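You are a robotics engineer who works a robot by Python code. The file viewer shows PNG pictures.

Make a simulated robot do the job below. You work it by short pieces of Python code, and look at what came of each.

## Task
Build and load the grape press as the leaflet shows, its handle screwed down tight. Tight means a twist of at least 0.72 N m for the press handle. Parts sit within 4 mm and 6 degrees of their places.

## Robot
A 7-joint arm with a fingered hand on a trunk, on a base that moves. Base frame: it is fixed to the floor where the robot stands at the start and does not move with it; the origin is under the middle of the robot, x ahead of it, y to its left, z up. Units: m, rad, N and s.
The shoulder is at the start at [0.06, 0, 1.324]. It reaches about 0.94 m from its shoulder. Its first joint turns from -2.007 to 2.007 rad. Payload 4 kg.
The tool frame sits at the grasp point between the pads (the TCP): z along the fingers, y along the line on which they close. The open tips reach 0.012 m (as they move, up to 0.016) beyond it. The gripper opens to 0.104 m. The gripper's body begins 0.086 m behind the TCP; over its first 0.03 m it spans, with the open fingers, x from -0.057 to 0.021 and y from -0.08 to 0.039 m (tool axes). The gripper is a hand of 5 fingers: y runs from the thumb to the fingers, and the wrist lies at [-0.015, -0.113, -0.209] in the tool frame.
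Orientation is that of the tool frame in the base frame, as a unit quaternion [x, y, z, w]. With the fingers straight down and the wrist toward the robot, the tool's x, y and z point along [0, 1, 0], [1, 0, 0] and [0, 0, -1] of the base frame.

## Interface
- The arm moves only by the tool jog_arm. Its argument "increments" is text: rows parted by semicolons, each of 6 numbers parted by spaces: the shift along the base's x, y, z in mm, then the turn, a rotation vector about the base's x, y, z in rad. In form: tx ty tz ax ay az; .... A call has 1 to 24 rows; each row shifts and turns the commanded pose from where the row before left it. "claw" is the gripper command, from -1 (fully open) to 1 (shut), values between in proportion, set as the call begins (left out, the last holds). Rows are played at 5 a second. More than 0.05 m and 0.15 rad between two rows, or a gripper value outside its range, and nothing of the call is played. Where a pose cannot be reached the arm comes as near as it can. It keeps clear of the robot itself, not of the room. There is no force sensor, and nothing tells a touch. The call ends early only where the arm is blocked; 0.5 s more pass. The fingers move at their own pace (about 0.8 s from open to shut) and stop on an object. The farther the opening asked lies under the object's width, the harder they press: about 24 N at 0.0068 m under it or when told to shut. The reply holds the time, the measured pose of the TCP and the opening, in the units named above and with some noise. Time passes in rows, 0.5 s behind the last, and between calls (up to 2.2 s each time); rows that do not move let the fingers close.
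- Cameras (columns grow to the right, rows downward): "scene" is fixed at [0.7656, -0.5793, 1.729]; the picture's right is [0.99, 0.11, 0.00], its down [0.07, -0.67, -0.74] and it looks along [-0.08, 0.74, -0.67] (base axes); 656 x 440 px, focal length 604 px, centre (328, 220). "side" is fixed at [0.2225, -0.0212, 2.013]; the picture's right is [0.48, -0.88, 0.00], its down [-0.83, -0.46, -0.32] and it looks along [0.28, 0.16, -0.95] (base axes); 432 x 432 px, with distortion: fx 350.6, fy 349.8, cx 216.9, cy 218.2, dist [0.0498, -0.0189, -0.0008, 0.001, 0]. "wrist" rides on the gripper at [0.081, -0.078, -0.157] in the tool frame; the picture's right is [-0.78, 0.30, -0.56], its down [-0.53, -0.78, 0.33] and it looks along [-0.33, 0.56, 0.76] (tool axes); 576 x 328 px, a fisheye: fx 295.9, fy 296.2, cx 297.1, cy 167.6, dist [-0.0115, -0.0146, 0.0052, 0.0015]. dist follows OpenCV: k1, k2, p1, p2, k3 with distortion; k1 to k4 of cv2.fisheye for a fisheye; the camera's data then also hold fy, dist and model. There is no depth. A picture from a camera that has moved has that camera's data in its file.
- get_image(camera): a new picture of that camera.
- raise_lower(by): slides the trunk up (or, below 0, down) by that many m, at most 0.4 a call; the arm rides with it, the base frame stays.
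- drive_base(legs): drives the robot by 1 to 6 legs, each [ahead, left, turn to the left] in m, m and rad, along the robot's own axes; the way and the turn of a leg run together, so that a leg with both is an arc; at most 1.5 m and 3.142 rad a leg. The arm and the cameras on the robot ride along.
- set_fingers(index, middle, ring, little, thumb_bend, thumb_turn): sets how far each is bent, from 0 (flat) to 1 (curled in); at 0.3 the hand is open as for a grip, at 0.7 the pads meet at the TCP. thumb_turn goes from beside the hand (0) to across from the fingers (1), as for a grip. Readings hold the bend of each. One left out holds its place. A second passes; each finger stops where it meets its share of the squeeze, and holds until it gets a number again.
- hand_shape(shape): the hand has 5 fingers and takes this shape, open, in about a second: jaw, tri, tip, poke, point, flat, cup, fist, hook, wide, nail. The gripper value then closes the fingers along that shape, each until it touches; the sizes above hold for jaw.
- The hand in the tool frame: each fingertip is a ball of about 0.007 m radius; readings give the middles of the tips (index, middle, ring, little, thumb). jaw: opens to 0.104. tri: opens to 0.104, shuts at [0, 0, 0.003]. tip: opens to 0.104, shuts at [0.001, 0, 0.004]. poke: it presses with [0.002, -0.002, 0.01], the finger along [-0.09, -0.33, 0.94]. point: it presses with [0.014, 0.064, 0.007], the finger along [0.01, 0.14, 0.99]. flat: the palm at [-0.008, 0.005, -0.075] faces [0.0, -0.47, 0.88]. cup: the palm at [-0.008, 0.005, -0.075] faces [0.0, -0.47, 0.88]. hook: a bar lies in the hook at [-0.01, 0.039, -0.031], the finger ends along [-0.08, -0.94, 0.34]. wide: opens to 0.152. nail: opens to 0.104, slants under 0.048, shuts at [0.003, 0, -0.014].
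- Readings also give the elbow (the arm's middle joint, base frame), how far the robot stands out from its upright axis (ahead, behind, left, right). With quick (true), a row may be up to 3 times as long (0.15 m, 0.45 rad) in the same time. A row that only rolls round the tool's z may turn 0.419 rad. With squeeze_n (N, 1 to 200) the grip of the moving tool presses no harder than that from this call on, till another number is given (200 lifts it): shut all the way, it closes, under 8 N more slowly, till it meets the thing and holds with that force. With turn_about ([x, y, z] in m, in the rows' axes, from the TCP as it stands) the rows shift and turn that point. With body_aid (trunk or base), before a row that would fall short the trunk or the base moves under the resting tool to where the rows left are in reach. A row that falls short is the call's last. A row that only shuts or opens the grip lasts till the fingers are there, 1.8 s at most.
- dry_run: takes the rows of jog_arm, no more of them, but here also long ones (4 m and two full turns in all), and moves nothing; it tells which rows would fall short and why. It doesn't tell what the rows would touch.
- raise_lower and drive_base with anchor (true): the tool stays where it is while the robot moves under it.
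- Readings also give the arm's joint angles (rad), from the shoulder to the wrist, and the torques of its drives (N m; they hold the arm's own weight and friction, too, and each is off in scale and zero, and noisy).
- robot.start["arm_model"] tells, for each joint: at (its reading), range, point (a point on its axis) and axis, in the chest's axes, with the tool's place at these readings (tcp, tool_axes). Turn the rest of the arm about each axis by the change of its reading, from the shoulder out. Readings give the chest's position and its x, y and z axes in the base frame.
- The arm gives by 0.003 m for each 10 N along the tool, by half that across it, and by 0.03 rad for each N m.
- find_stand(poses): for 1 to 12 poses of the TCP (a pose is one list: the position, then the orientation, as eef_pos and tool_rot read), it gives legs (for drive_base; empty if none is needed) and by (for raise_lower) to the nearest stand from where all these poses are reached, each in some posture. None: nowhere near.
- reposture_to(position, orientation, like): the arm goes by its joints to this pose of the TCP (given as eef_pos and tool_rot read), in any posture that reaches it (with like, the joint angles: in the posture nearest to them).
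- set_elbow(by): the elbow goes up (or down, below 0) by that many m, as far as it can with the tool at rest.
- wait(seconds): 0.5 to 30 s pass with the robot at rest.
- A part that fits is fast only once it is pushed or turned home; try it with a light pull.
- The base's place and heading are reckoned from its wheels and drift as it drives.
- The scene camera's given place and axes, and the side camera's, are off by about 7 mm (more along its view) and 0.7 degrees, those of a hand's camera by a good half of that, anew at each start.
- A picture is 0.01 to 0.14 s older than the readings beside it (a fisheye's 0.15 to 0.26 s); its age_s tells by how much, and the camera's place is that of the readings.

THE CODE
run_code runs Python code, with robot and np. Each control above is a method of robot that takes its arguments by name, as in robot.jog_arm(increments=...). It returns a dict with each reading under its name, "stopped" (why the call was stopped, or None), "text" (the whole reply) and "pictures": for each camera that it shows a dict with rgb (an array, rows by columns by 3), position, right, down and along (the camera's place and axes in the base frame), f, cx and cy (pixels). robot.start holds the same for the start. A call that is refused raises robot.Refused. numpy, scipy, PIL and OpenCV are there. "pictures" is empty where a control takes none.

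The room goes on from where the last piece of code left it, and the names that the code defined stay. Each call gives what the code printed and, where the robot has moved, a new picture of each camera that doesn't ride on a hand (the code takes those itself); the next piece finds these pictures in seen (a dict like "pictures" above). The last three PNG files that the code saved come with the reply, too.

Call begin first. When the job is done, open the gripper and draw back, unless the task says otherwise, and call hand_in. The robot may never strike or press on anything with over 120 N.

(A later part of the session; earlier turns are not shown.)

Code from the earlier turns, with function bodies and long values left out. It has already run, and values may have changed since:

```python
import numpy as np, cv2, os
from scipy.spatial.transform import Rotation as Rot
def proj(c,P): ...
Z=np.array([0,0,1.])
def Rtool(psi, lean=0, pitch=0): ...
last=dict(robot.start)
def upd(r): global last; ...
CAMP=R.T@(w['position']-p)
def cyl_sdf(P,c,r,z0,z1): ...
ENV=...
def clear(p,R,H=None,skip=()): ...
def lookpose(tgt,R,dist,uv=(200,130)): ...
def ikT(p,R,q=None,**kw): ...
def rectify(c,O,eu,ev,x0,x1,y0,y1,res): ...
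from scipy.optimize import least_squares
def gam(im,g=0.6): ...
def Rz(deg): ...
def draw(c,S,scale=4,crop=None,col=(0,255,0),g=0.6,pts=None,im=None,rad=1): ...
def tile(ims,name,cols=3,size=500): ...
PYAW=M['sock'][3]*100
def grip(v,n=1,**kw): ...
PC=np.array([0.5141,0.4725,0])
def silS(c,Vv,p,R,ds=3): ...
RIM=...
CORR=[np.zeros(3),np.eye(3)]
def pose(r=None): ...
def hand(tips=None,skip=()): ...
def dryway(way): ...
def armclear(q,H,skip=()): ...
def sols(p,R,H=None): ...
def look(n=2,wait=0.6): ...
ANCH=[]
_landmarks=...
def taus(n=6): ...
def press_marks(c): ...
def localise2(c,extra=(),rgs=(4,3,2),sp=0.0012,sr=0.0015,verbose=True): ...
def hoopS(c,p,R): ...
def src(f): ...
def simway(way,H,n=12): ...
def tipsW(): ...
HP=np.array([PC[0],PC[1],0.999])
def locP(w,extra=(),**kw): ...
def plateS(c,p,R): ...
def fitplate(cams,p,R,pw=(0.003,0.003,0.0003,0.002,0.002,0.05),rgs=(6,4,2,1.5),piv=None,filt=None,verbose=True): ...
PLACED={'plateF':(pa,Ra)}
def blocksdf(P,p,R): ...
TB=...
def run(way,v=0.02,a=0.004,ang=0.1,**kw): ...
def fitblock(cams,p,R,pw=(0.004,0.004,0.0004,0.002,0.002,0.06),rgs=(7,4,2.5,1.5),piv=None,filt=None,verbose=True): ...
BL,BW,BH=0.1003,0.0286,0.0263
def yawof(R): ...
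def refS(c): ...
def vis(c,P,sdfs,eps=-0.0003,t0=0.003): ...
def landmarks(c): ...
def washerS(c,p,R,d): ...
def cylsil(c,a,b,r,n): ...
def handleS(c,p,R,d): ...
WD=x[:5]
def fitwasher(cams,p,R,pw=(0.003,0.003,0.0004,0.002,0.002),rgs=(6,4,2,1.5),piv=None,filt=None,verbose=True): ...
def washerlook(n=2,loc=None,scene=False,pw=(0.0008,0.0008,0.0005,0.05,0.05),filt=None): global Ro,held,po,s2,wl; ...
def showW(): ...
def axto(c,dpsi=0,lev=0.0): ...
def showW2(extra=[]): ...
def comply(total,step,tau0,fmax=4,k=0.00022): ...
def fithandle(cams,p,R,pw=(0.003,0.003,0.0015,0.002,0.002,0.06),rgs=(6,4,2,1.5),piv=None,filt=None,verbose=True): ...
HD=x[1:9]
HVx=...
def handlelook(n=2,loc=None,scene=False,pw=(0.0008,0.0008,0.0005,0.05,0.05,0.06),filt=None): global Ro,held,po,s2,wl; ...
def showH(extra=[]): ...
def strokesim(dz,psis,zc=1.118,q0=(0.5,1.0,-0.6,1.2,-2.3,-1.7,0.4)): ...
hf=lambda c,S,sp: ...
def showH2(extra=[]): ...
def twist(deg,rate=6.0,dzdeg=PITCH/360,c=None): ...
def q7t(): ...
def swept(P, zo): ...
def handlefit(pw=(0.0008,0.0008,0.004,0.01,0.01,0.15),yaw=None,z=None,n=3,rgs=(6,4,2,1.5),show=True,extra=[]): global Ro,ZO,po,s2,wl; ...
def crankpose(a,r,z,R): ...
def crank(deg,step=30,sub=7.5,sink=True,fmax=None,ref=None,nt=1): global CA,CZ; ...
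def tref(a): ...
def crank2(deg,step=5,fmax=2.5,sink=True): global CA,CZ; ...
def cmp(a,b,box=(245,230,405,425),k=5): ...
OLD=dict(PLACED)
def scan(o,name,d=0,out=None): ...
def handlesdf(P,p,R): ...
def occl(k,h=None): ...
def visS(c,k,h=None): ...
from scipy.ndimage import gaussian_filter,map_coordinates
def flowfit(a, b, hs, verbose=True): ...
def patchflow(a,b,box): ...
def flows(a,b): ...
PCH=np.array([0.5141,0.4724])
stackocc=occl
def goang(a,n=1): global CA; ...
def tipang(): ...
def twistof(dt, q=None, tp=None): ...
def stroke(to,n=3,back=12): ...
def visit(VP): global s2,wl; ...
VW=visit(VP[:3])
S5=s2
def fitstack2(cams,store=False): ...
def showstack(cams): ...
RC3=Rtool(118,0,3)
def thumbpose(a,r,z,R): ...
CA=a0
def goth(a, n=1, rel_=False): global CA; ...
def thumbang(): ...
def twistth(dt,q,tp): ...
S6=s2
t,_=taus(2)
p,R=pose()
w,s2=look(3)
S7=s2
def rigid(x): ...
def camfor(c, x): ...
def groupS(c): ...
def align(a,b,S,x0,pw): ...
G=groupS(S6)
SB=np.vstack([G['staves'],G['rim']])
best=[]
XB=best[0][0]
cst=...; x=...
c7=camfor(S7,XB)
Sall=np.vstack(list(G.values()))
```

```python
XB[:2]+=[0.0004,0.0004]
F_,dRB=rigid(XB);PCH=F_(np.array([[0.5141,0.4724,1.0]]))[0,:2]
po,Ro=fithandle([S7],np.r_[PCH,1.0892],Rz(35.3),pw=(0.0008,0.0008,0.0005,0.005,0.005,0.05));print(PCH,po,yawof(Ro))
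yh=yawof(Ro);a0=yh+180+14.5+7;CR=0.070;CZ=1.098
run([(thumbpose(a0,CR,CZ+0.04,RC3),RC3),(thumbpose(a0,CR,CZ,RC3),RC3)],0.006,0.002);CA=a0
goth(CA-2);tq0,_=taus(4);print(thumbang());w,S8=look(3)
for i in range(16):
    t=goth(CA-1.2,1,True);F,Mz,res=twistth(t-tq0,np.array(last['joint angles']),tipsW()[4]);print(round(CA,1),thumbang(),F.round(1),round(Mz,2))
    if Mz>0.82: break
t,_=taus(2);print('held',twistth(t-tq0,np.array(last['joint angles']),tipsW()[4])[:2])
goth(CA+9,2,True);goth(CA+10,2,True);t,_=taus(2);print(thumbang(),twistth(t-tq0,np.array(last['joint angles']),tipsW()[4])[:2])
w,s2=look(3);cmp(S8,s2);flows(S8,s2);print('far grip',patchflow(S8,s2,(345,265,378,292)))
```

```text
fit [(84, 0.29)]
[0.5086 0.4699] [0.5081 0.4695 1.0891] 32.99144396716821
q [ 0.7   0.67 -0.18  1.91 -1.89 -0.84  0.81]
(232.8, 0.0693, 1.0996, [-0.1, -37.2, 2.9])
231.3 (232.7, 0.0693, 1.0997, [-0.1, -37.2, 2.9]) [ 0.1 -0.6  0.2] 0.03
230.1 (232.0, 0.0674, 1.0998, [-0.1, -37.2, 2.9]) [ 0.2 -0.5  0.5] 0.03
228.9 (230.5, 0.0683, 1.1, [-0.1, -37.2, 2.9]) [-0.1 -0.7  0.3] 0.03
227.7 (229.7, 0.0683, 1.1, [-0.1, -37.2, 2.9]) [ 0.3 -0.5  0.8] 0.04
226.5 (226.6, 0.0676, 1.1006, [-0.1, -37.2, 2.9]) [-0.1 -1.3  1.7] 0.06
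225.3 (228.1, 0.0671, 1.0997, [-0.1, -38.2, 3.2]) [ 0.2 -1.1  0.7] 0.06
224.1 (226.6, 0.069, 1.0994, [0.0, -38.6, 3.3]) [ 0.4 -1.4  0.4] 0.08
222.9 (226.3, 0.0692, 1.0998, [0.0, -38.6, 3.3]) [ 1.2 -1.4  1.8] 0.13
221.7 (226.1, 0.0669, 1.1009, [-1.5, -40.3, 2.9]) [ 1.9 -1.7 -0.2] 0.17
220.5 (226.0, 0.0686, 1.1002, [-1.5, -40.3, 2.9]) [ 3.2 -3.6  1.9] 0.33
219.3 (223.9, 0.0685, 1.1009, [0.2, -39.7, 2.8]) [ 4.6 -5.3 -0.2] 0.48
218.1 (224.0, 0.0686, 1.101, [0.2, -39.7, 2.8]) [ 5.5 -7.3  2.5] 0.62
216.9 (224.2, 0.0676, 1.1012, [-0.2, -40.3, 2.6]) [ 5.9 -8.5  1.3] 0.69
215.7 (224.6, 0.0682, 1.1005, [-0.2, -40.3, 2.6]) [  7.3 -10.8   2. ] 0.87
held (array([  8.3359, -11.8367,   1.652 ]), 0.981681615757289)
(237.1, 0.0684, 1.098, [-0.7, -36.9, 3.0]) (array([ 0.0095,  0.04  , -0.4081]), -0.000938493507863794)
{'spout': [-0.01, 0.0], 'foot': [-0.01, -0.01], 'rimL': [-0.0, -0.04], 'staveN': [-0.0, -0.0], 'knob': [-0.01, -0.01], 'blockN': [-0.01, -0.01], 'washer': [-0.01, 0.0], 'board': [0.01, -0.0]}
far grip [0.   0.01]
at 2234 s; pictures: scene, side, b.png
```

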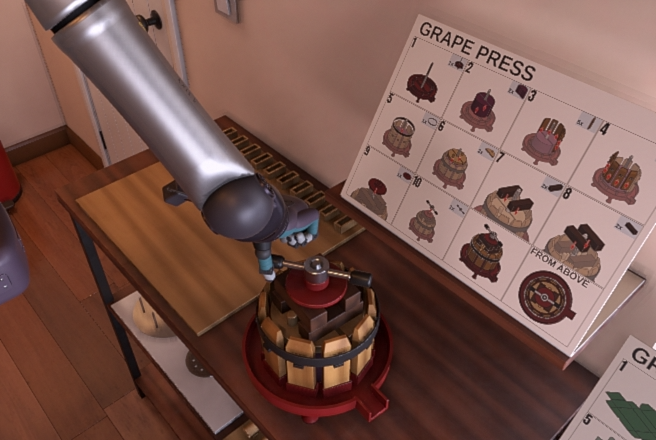

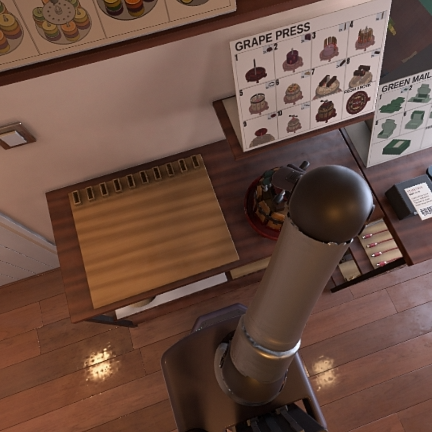

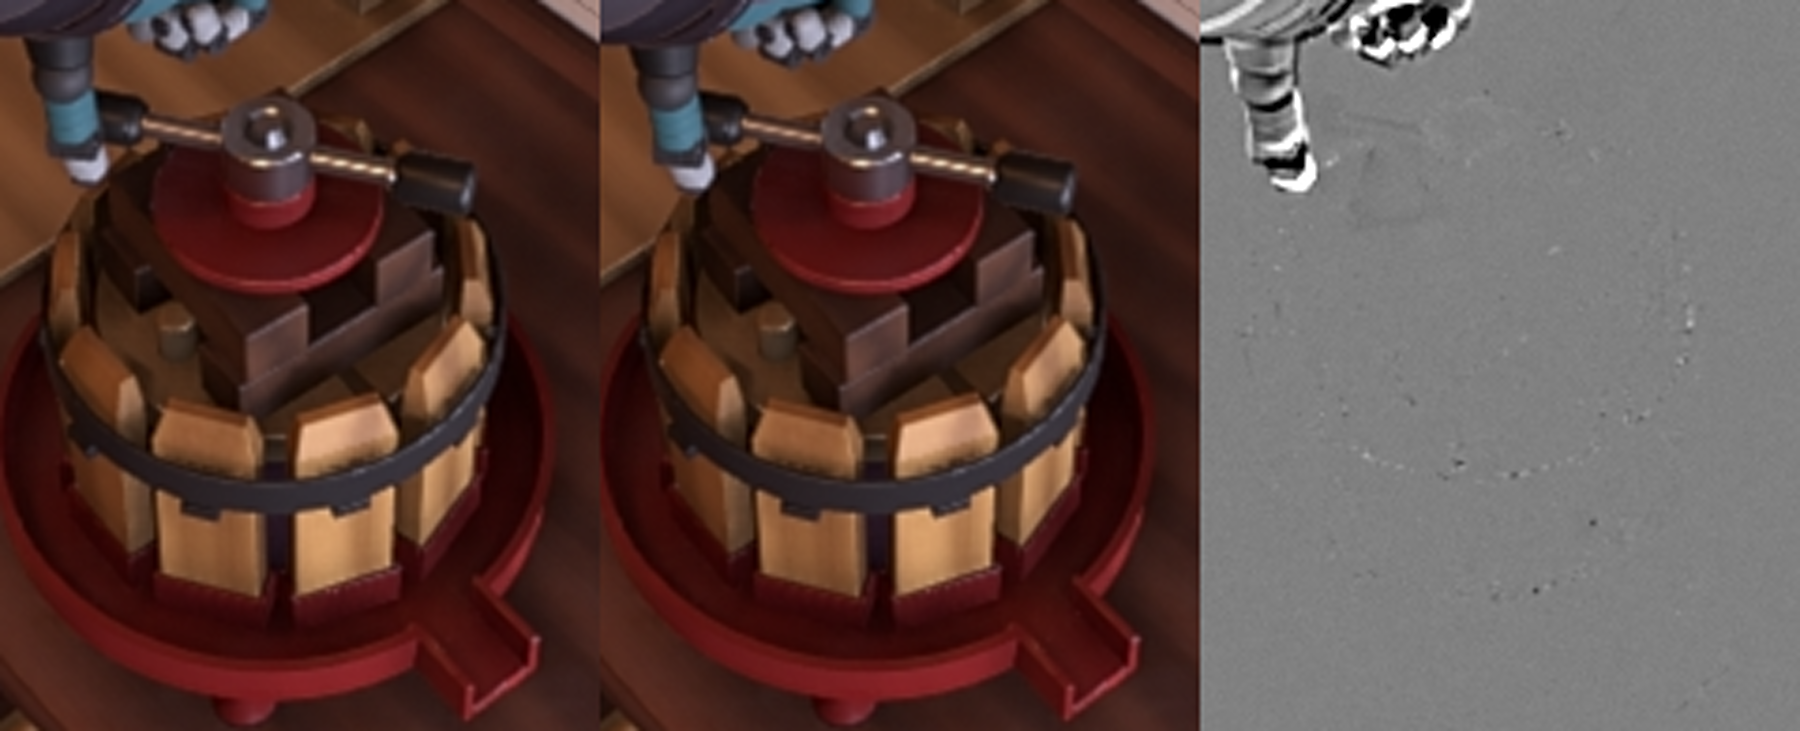

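```python
p,R=pose();run([(p+Z*0.06,R)],0.006,0.002)
CORR_keep=CORR
poP,RoP=np.array([0.5141,0.4724,1.0892]),Rz(yawof(Ro)+4.08)
ENV['handle']=lambda P:cyl_sdf(P,PCH,0.081,1.087,1.115)
def visitP(VP):
    o=[]
    for p,R in VP:
        assert min(armclear(q_,hand())[0] for q_ in [ikT(p,R)[0]])>0.02
        run([(p,R)],0.02,0.004,0.08);w,s=look(4);c=camfor(w,XB);c=locP(c,[HVx@RoP.T+poP],sp=0.002,sr=0.003);o.append(c)
    return o,s
tg2=np.r_[PCH,1.05];VP2=[]
for psi,lean,pitch,dist in ((135,0,5,0.30),(110,0,10,0.30),(85,0,10,0.30),(60,0,15,0.31),(42,0,15,0.31)):
    R=Rtool(psi,lean,pitch);VP2.append((lookpose(tg2,R,dist,(215,150)),R))
simway(VP2,hand());print(dryway(VP2))
```

```text
q [ 0.64  0.53 -0.26  1.89 -2.03 -0.93  1.  ]
[ 0.7   1.01 -0.59  1.22 -1.96 -1.52  0.85] 0.021 handle
[ 0.75  0.84 -0.56  1.62 -1.77 -1.28  0.84] 0.017 handle
[ 0.65  0.66 -0.59  2.01 -1.47 -0.98  0.82] 0.017 handle
[ 0.49  0.51 -0.59  2.39 -0.79 -0.81  0.53] 0.018 handle
[ 0.01  0.5  -0.73  2.5  -0.12 -0.65  0.45] 0.02 handle
(True, 'every row is in reach\n')
at 2237 s; pictures: scene, side
```

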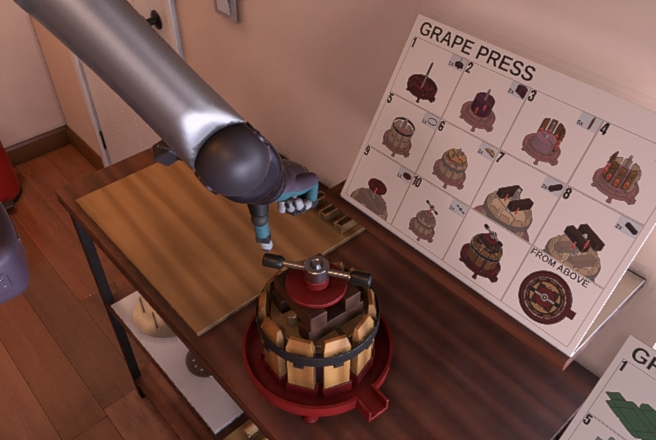

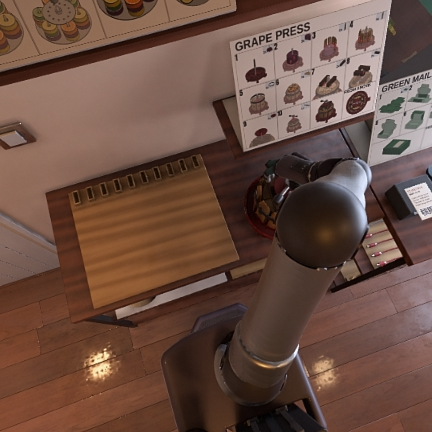

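```python
def locPress(c):
    global _landmarks,ANCH
    l0,a0_=_landmarks,ANCH;_landmarks=lambda c:[];ANCH=[]
    try: return locP(c,[HVx@RoP.T+poP],sp=0.0012,sr=0.002)
    finally: _landmarks,ANCH=l0,a0_
VW2=[];RAW=[]
for p,R in VP2:
    run([(p+Z*0.012,R)],0.02,0.004,0.08);w,s2=look(4);RAW.append(w);VW2.append(locPress(camfor(w,XB)))
    if len(VW2)==1: sF=s2
po_w,Ro_w=po,Ro;po,Ro=poP,RoP
cS_=camfor(S7,XB)
res=fitstack2(VW2+[cS_])
for c in VW2: print('--');fitstack2([c]) if False else None
showstack(VW2[1:5])
```

```text
q [ 0.87  0.92 -0.28  1.23 -2.2  -1.4   0.94]
loc {'seated': (63, 0.49), 'rim': (28, 0.27)} hand shift [-0.5 -0.   1. ]
q [ 0.94  0.74 -0.27  1.63 -1.95 -1.13  0.9 ]
loc {'seated': (57, 0.28), 'rim': (22, 0.24)} hand shift [0.1 0.7 1.1]
q [ 0.91  0.55 -0.28  2.01 -1.61 -0.82  0.85]
loc {'seated': (61, 0.55), 'rim': (24, 0.24)} hand shift [0.6 1.3 1.8]
q [ 0.8   0.39 -0.26  2.39 -0.79 -0.66  0.42]
loc {'seated': (78, 0.42), 'rim': (29, 0.16)} hand shift [0.7 1.  2.5]
q [ 0.4   0.34 -0.32  2.52  0.08 -0.6   0.11]
loc {'seated': (70, 0.47), 'rim': (27, 0.19)} hand shift [0.9 0.3 0.8]
fit [(13, 0.25), (11, 0.83), (14, 0.64), (13, 0.54), (23, 0.77), (16, 0.62)]
L off mm [ 0.4  2.  -0.2] yaw err -4.8
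fit [(31, 0.54), (18, 0.44), (15, 0.42), (13, 0.97), (15, 0.53), (32, 0.8)]
R off mm [-2.1  0.4  0.3] yaw err 1.5
fit [(29, 0.33), (31, 0.62), (26, 0.65), (34, 0.42), (31, 0.47), (38, 0.76)]
N off mm [-1.2  0.9  2.5] yaw err -3.5
fit [(17, 0.69), (21, 0.69), (10, 0.36), (17, 0.27), (13, 0.3), (17, 0.4)]
F off mm [ 1.1 -1.7  1.4] yaw err -2.3
--
--
--
--
--
at 2253 s; pictures: scene, side, a.png
```

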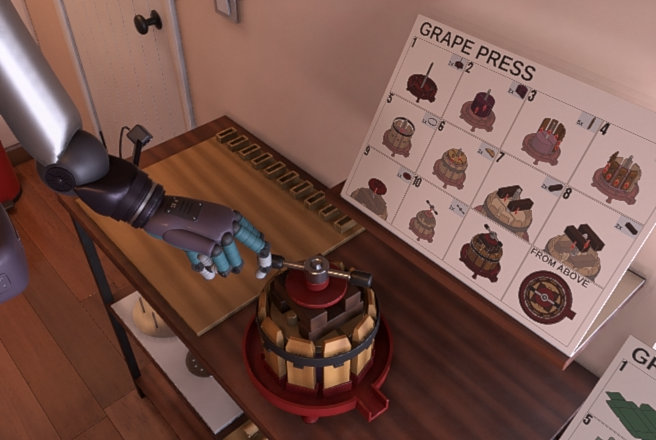

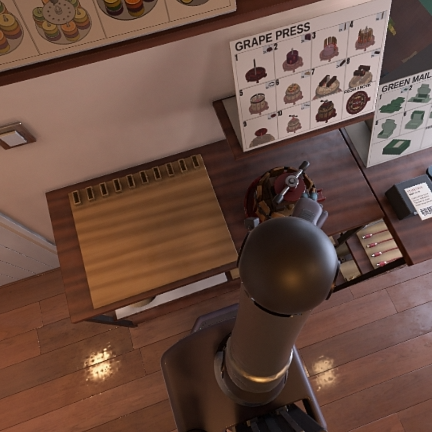

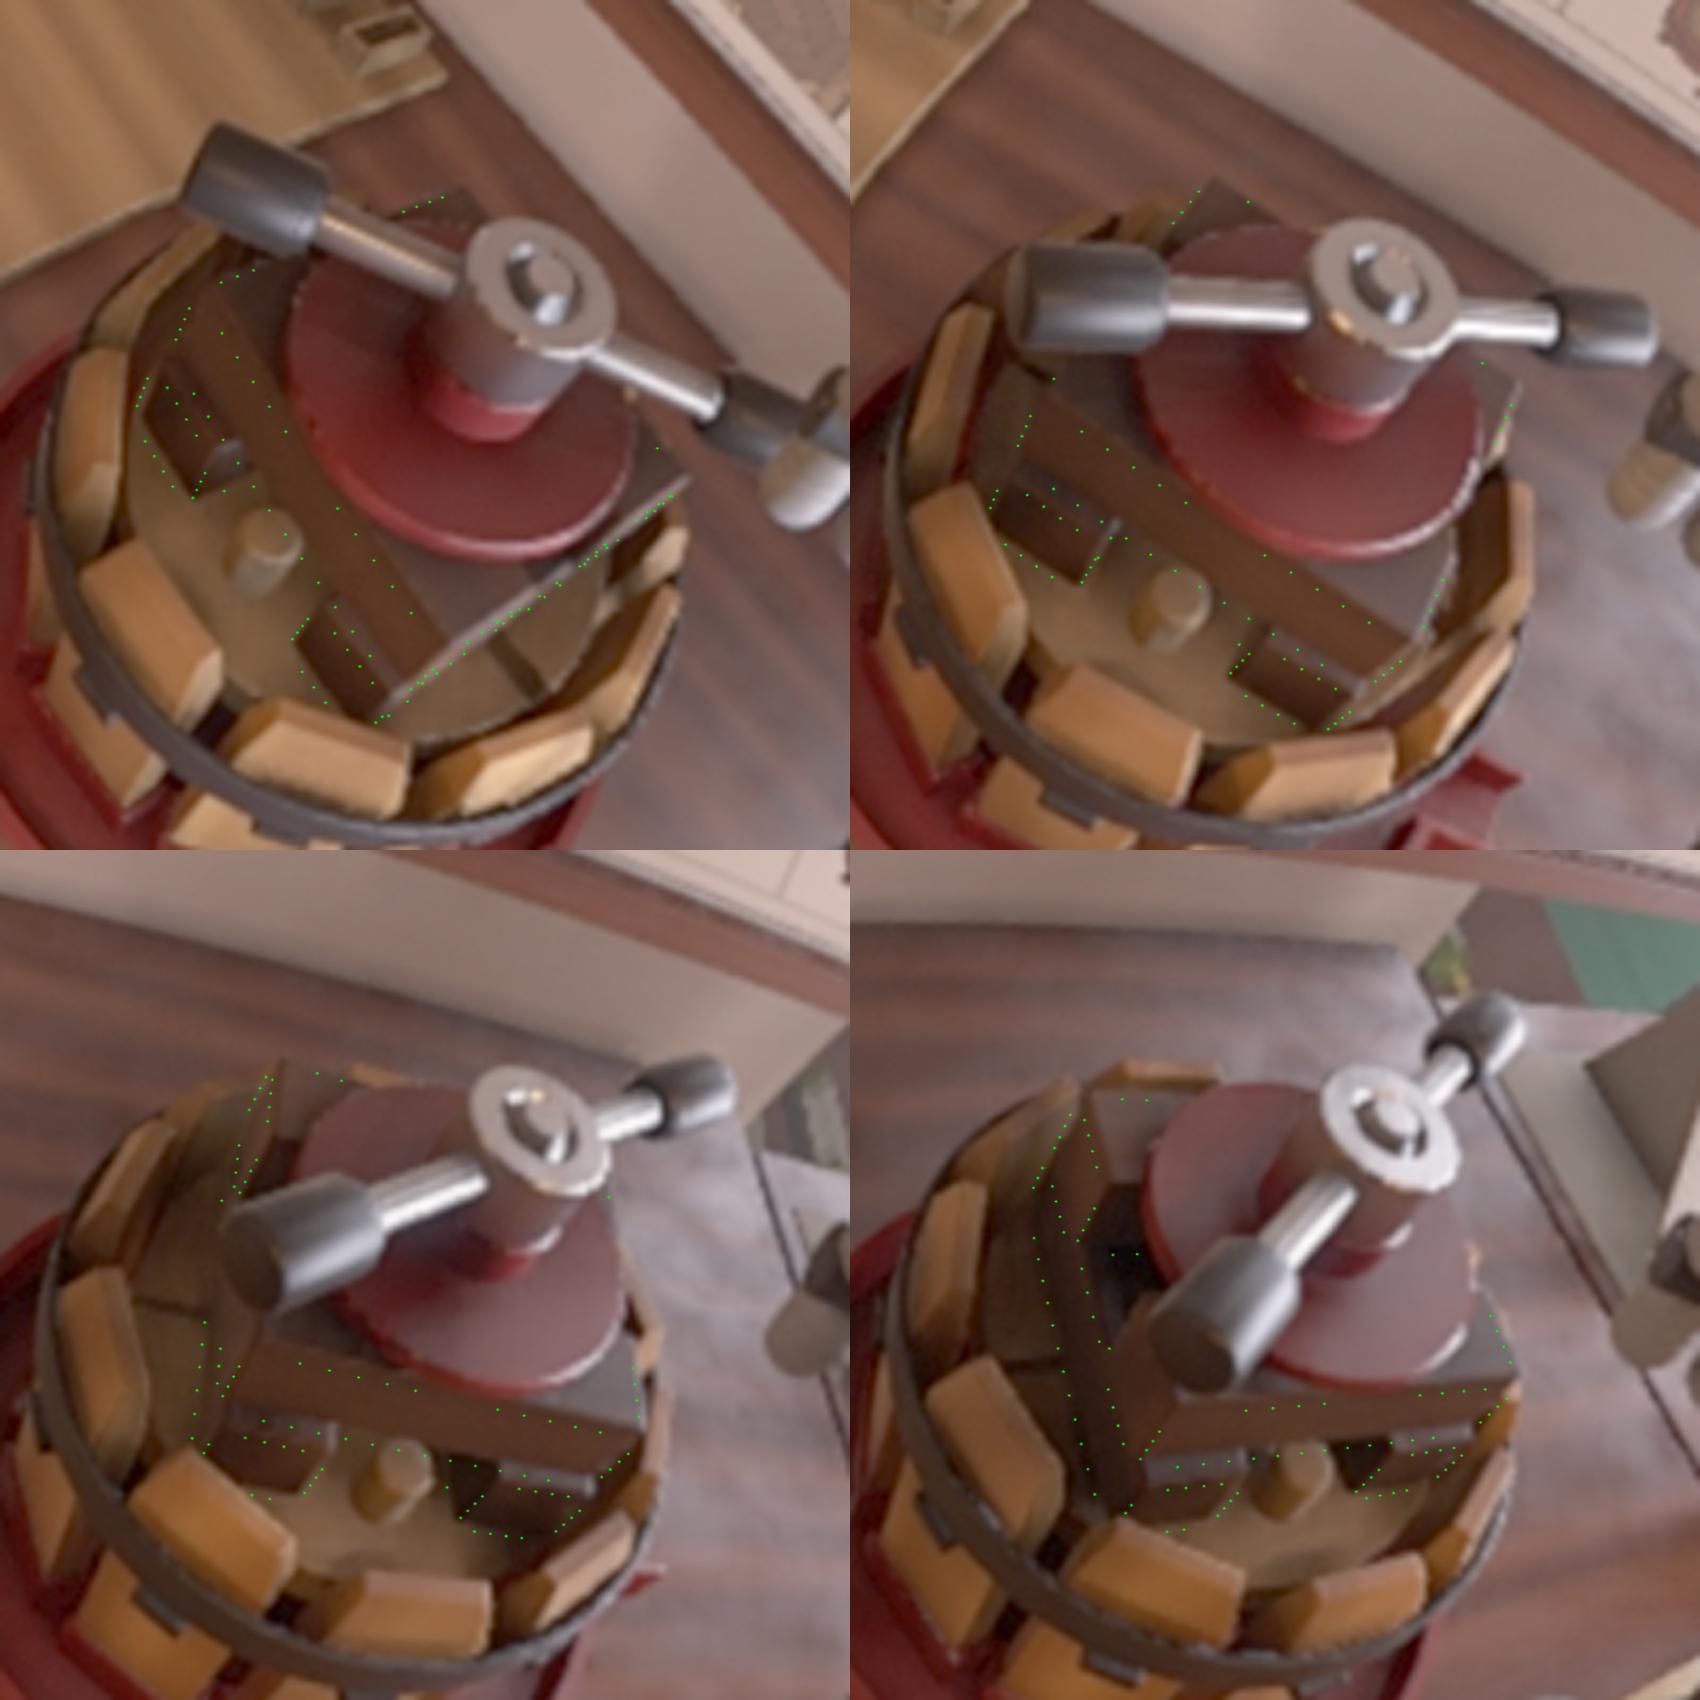

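```python
for k in 'LRNF': PLACED['block'+k]=(np.r_[PLACED['block'+k][0][:2],OLD['block'+k][0][2]],PLACED['block'+k][1])
def fitone(cams,k,dyaw=0,verbose=False):
    oc=stackocc(k);f=lambda c,S,sp:vis(c,S[:,:3],oc,0.0003);p_,R_=PLACED['block'+k]
    pf,Rf=fitblock(cams,p_,Rz(dyaw)@R_,pw=(0.003,0.003,0.0005,0.002,0.002,0.08),filt=f,rgs=(3,2,1.5),verbose=verbose)
    return ((pf-TB[k])*1000).round(1).tolist(),round(float((yawof(Rf)-PYAW+45)%90-45),1)
for k in 'LRNF': print(k,'prior',round(float((yawof(PLACED['block'+k][1])-PYAW+45)%90-45),1),fitone(VW2+[cS_],k),fitone(VW2,k),fitone(VW2[3:],k),fitone(VW+[S5],k))
# search view poses that show the left block's long outer face
cand=[];SL=np.array([[0.465,0.4725+t,z] for t in np.linspace(-0.048,0.048,9) for z in (1.014,1.040)]);SLw=F_(SL)
oc=stackocc('L')
for psi in (40,55,70,85,100):
  for pitch in (-20,-10,0,10):
    for uv in ((200,130),(250,100),(280,70),(200,250),(160,200),(230,280)):
      for dist in (0.24,0.28):
        R=Rtool(psi,0,pitch);p=lookpose(SLw.mean(0),R,dist,uv);cam=p+R@CAMP
        if clear(p,R,hand())[0]<0.03: continue
        cP=camfor(dict(position=cam,right=Z,down=Z,along=Z),XB);d=cP['position']-SL.mean(0)
        nv=vis(cP,SL-[0.001,0,0],oc,0.0003).sum();cand.append((int(nv),round(np.degrees(np.arctan2(-d[0],d[2]))),psi,pitch,uv,dist,p.round(3)))
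for c in sorted([c for c in cand if c[1]>12],key=lambda c:(-c[0],-c[2]))[:14]: print(c)
```

```text
L prior -3.3 ([0.5, 1.8, 0.4], -5.0) ([0.5, 1.9, 0.6], -5.1) ([1.5, 2.1, 0.8], -3.8) ([0.9, 0.2, 1.3], -3.5)
R prior -0.8 ([-0.3, -0.2, 1.6], -0.2) ([-0.3, -0.1, 1.7], -0.1) ([-1.2, 0.4, 1.4], 2.0) ([-1.2, -0.2, 1.0], -0.2)
N prior -2.7 ([-1.0, 0.6, 3.5], -3.6) ([-0.9, 0.8, 3.2], -3.4) ([-0.7, 0.8, 2.7], -2.2) ([-0.7, 0.3, 3.2], -3.5)
F prior -1.4 ([1.2, -1.7, 3.0], -2.2) ([1.3, -1.6, 2.8], -2.4) ([2.2, -0.7, 2.5], -3.2) ([1.1, -2.2, 2.6], -1.6)
(10, 54, 40, 10, (280, 70), 0.28, array([0.39 , 0.346, 1.025]))
at 2253 s; pictures: none, as the robot has not moved
```

```python
VP3=[];tg3=F_(np.array([[0.475,0.4725,1.03]]))[0]
for psi,lean,pitch,dist in ((25,0,10,0.30),(8,0,5,0.30),(-10,0,5,0.30)):
    R=Rtool(psi,lean,pitch);p=lookpose(tg3,R,dist,(225,150));p[2]=max(p[2],1.15);cam=p+R@CAMP;d=cam-tg3;s=sols(p,R)
    print((psi,lean,pitch),p.round(3),'cam az',round(np.degrees(np.arctan2(d[1],d[0]))),'el',round(np.degrees(np.arcsin(d[2]/np.linalg.norm(d)))),clear(p,R,hand()),[x[1].round(2) for x in s[:2]]);VP3.append((p,R))
simway(VP3,hand());print(dryway(VP3))
```

```text
(25, 0, 10) [0.409 0.39  1.15 ] cam az -164 el 53 (np.float64(0.031484444548998125), 'handle') [array([-0.31,  0.37, -0.6 ,  2.41,  1.32, -0.44, -0.47]), array([ 0.01,  0.32, -0.25,  2.41,  1.33, -0.56, -0.53])]
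(8, 0, 5) [0.395 0.412 1.15 ] cam az 178 el 57 (np.float64(0.028377740330688017), 'handle') [array([-0.7 ,  0.62, -1.  ,  2.22, -0.53,  0.38,  1.78]), array([-0.38,  0.45, -0.6 ,  2.22, -1.  ,  0.55,  2.16])]
(-10, 0, 5) [0.38  0.438 1.15 ] cam az 160 el 57 (np.float64(0.03035113236487349), 'handle') [array([-0.72,  0.77, -1.  ,  2.01, -0.16,  0.69,  1.74]), array([-0.42,  0.58, -0.6 ,  2.01, -0.6 ,  0.79,  2.1 ])]
[-0.5   0.44 -0.81  2.41  1.29 -0.35 -0.41] 0.031 handle
[ 0.13  0.38 -0.03  2.22  1.91 -0.74 -0.82] 0.028 handle
[ 0.66  0.62  0.71  2.    1.92 -1.27 -0.62] 0.028 handle
(True, 'every row is in reach\n')
at 2253 s; pictures: scene, side
```

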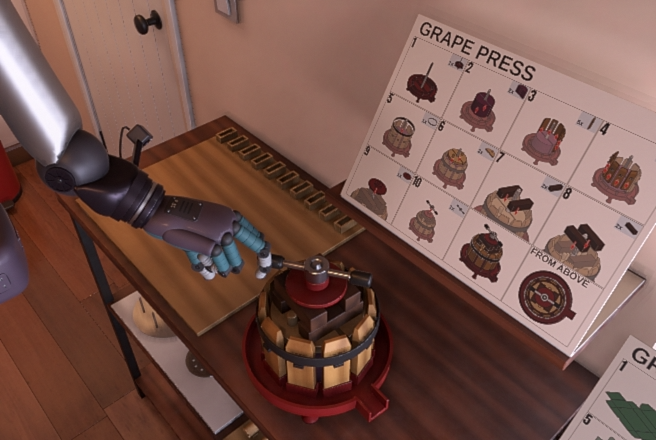

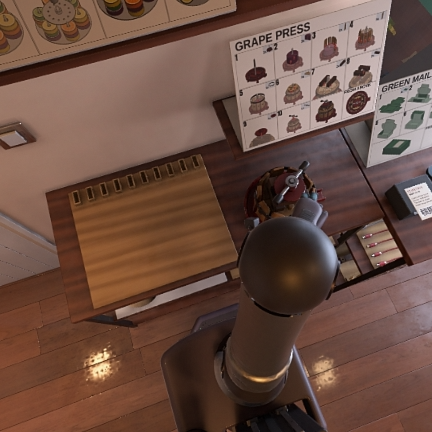

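```python
p,R=pose();run([(p+Z*0.04,R)],0.012,0.003)
VW3=[];RAW3=[]
for psi,pitch,dist in ((24,14,0.30),(6,12,0.30)):
    R=Rtool(psi,0,pitch);p=lookpose(tg3,R,dist,(225,150));p[2]=max(p[2],1.15)
    run([(p+Z*0.04,R)],0.008,0.002,0.035);run([(p,R)],0.01,0.003)
    w,s2=look(6);RAW3.append(w);VW3.append(locPress(camfor(w,XB)))
    run([(p+Z*0.04,R)],0.012,0.003)
for k in 'LRNF': print(k,fitone(VW3,k),fitone(VW3[1:],k),fitone(VW3+VW2+[cS_],k))
showstack(VW3)
```

```text
q [ 0.34  0.16 -0.38  2.5   0.16 -0.41 -0.02]
q [-0.14  0.2  -0.33  2.44  1.48 -0.65 -0.67]
q [-0.12  0.35 -0.32  2.44  1.31 -0.63 -0.42]
loc {'seated': (82, 0.32), 'rim': (25, 0.21)} hand shift [2.4 1.3 0.3]
q [-0.13  0.19 -0.34  2.44  1.48 -0.63 -0.69]
q [-0.19  0.33 -0.24  2.21  2.01 -0.88 -0.83]
q [-0.18  0.45 -0.25  2.23  1.92 -0.79 -0.66]
loc {'seated': (66, 0.36), 'rim': (29, 0.29)} hand shift [0.  0.5 0.5]
q [-0.18  0.32 -0.24  2.22  2.   -0.87 -0.82]
L ([1.9, 1.2, 0.5], -4.2) ([1.9, 1.3, 0.6], -3.3) ([1.4, 1.3, 1.2], -3.9)
Traceback (most recent call last):
  File "code337", line 4, in fitone
    pf,Rf=fitblock(cams,p_,Rz(dyaw)@R_,pw=(0.003,0.003,0.0005,0.002,0.002,0.08),filt=f,rgs=(3,2,1.5),verbose=verbose)
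          ~~~~~~~~^^^^^^^^^^^^^^^^^^^^^^^^^^^^^^^^^^^^^^^^^^^^^^^^^^^^^^^^^^^^^^^^^^^^^^^^^^^^^^^^^^^^^^^^^^^^^^^^^^^
  File "code245", line 22, in fitblock
    return P_(genfit(cams,lambda c,x:boxedges(c,*P_(x)),lambda sp,x:boxpts(sp,*P_(x)),np.zeros(6),pw,rgs=rgs,minstr=0.025,filt=filt,verbose=verbose))
              ~~~~~~^^^^^^^^^^^^^^^^^^^^^^^^^^^^^^^^^^^^^^^^^^^^^^^^^^^^^^^^^^^^^^^^^^^^^^^^^^^^^^^^^^^^^^^^^^^^^^^^^^^^^^^^^^^^^^^^^^^^^^^^^^^^^^^^
  File "code178", line 19, in genfit
    x=least_squares(f,x,x_scale=pw).x
      ~~~~~~~~~~~~~^^^^^^^^^^^^^^^^
  File "code178", line 18, in f
    r=np.concatenate(raw(x))/max(0.5,rg/5);return np.r_[np.sign(r)*np.sqrt(np.log1p(r**2)),(x-x0)/pw]
      ~~~~~~~~~~~~~~^^^^^^^^
ValueError: need at least one array to concatenate
at 2270 s; pictures: scene, side
```

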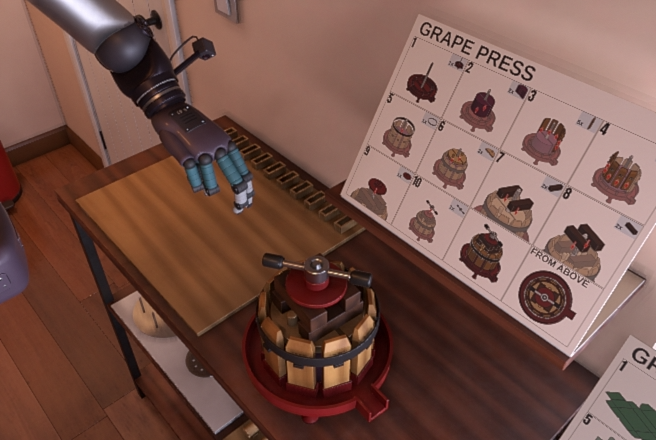

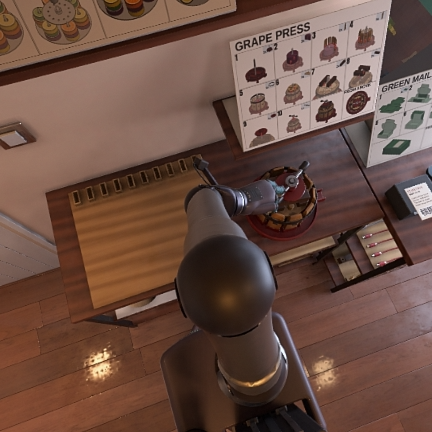

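```python
ALL=VW3+VW2+[cS_]
for k in 'LRNF':
    oc=stackocc(k);f=lambda c,S,sp:vis(c,S[:,:3],oc,0.0003)
    pf,Rf=fitblock(ALL,*PLACED['block'+k],pw=(0.003,0.003,0.0005,0.002,0.002,0.08),filt=f,rgs=(3,2,1.5),verbose=False);PLACED['block'+k]=(pf,Rz(yawof(Rf)))
    print(k,((pf-TB[k])*1000).round(1),round(float((yawof(Rf)-PYAW+45)%90-45),1))
ims=[]
for c in VW3:
    u=proj(c,np.array([[PC[0]-0.015,PC[1],1.04]]))[0].astype(int);h=90;bx=(max(0,u[0]-h),max(0,u[1]-h),u[0]+h,min(328,u[1]+h))
    ims.append(draw(c,np.vstack([visS(c,k) for k in 'LNF']),5,bx,g=0.45))
for c in VW3:
    im=gam(rectify(c,np.array([PC[0],PC[1],1.0145]),np.array([1.,0,0]),np.array([0,1.,0]),-0.1,0.1,-0.1,0.1,0.00025),0.45).copy()
    for a,col in ((0,(0,255,0)),(-6,(255,255,0))):
        c0=TB['L'][:2]-PC[:2];P=np.array([[-BW/2,-BL/2,0],[-BW/2,BL/2,0]])@Rz(PYAW+a).T+np.r_[c0-[0.006,0],0];q=np.c_[(P[:,0]+0.1)/0.00025,(0.1-P[:,1])/0.00025].astype(int)
        cv2.line(im,tuple(map(int,q[0])),tuple(map(int,q[1])),col,1,cv2.LINE_AA)
    ims.append(im)
tile(ims,'a.png',2,850)
```

```text
L [1.4 1.3 1.2] -3.9
R [-1.6  0.1  1.4] 1.6
N [-0.8  0.2  3.9] -3.2
F [ 1.2 -1.7  3.4] -2.3
at 2270 s; pictures: a.png
```

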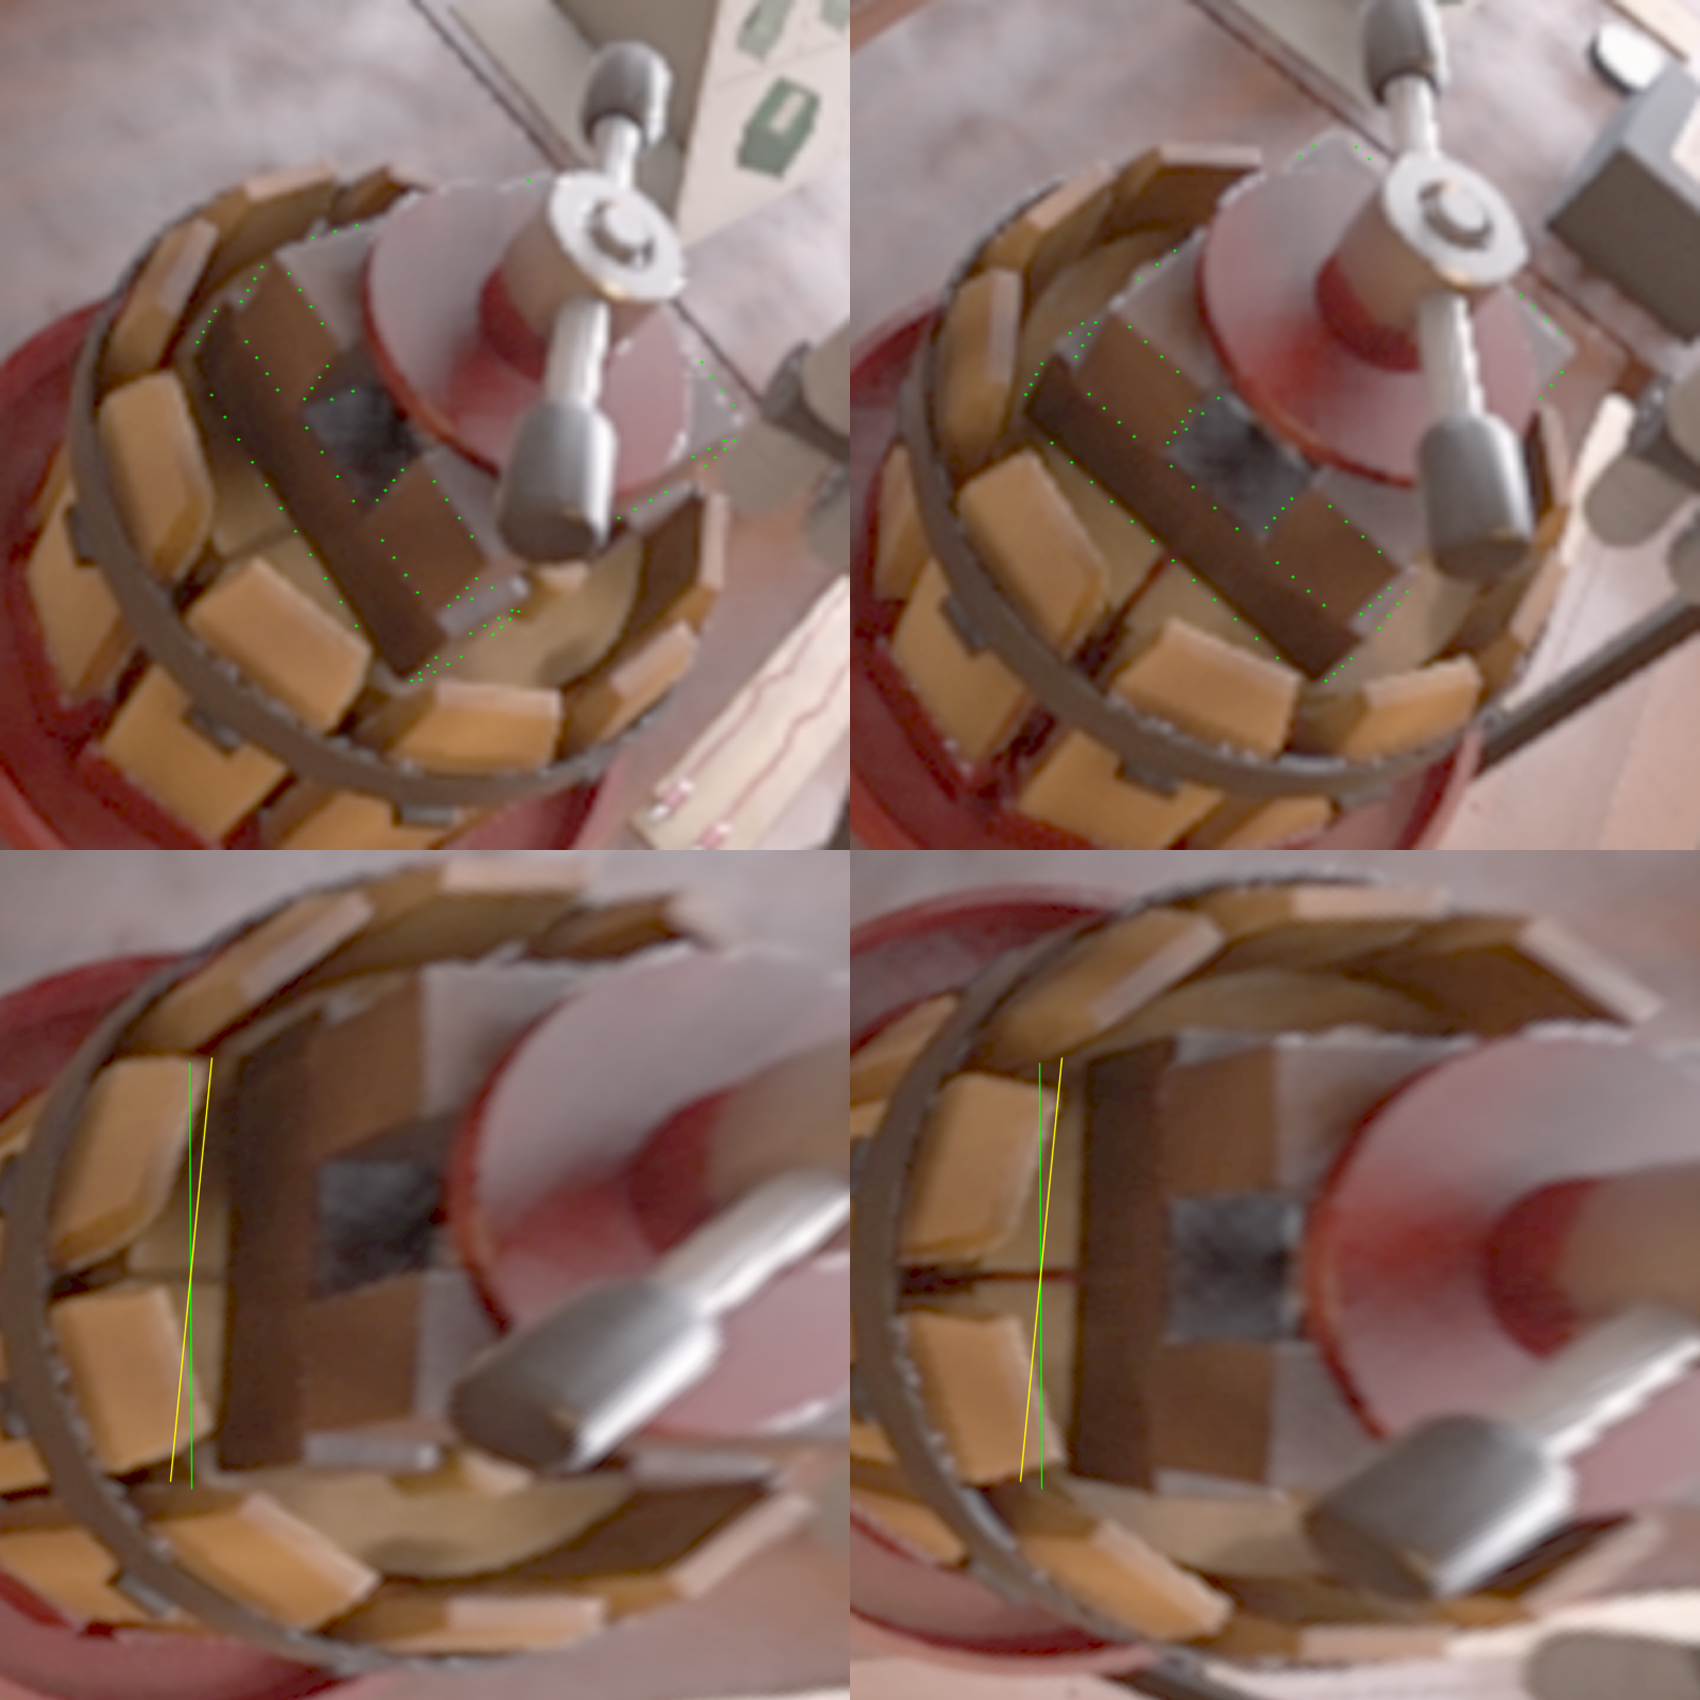

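```python
po,Ro=po_w,Ro_w
p,R=pose();way=[(np.array([0.20,0.43,1.22]),R)];simway(way,hand());print(dryway(way))
run(way,0.015,0.003);upd(robot.hand_shape(shape='jaw'));grip(-1,3)
upd(robot.wait(seconds=5));w,s2=look(3);print(pose()[0].round(3),last['gripper_width'],clear(*pose(),hand()))
flows(S8,s2)
a=robot.start['pictures'];sd=robot.get_image(camera='side')['pictures']['side']['rgb']
top=np.hstack([a['scene']['rgb'],s2['rgb']]).astype(np.uint8);bot=np.hstack([a['side']['rgb'],sd,cv2.resize(gam(np.asarray(s2['rgb'])[235:430,225:420],0.65),(448,432),interpolation=cv2.INTER_CUBIC)]).astype(np.uint8)
cv2.imwrite('a.png',cv2.resize(np.vstack([top,bot])[:,:,::-1],None,fx=1.4,fy=1.4,interpolation=cv2.INTER_CUBIC))
```

```text
[ 0.09  0.45  0.68  2.    2.15 -1.48 -0.6 ] 0.081 handle
(True, 'every row is in reach\n')
q [-0.49  0.36 -0.02  2.01  2.33 -1.29 -0.74]
[0.201 0.431 1.219] 0.098 (np.float64(0.1279741571402181), 'upshelf')
{'spout': [-0.02, -0.0], 'foot': [-0.02, -0.02], 'rimL': [-0.08, -0.06], 'staveN': [-0.01, -0.0], 'knob': [-0.02, 0.0], 'blockN': [-0.02, 0.02], 'washer': [-0.03, -0.0], 'board': [0.0, -0.01]}
at 2282 s; pictures: scene, side, a.png
```

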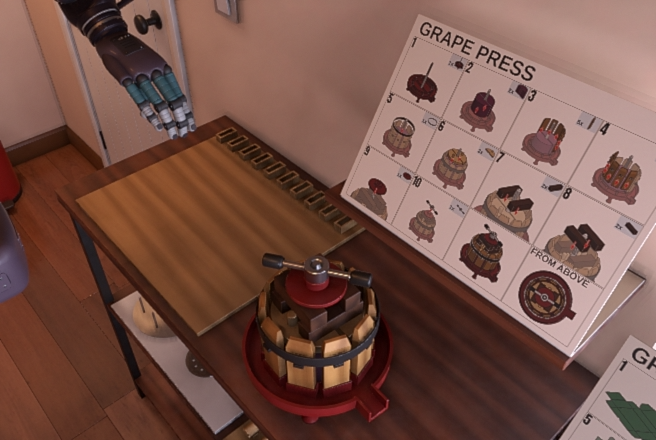

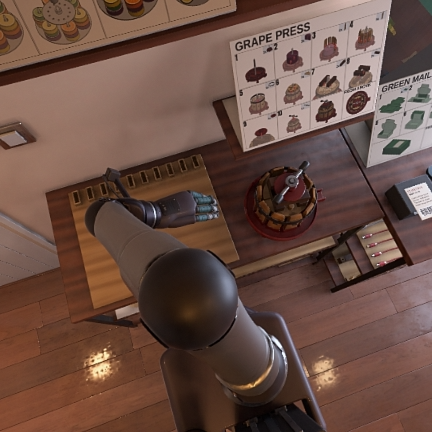

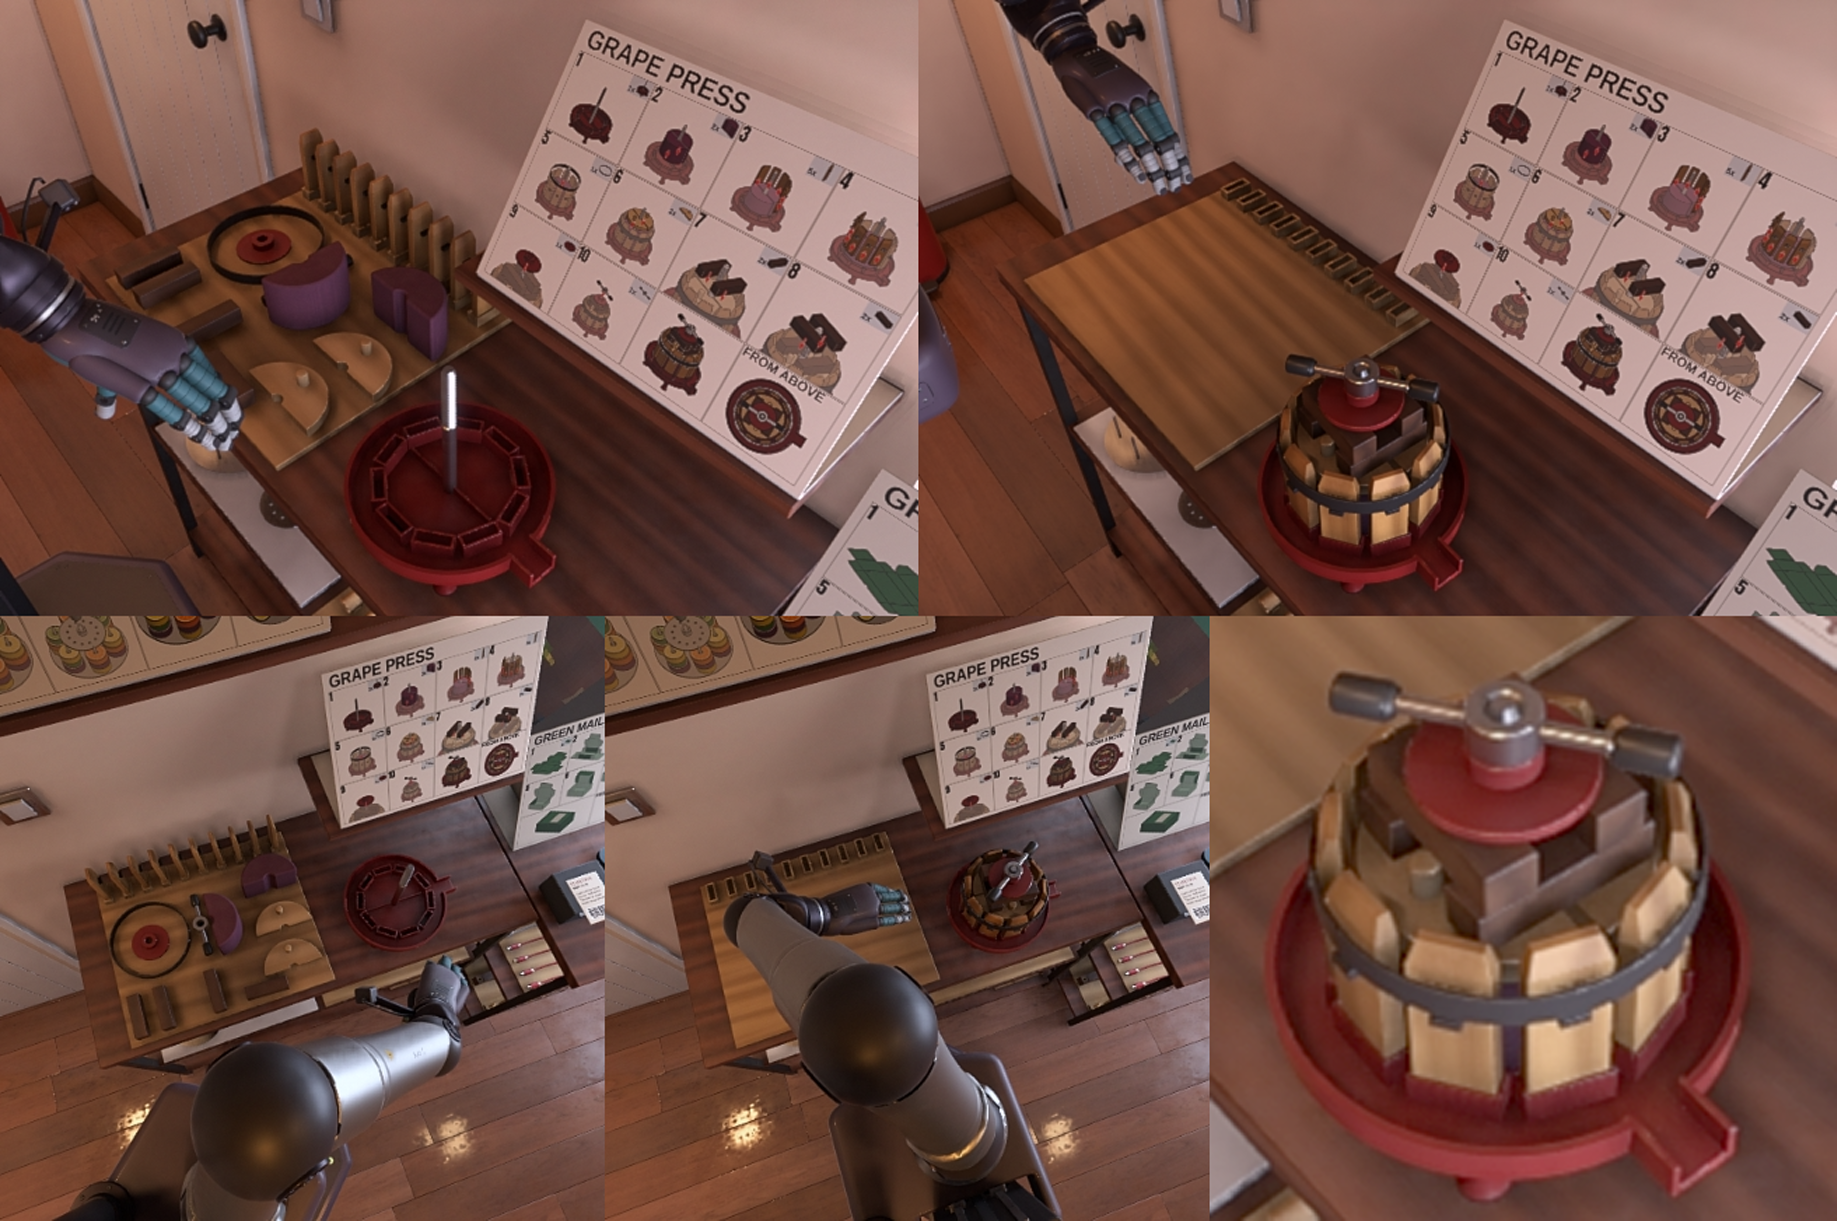

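Request:
hand_in()

```text
Handed in.
```

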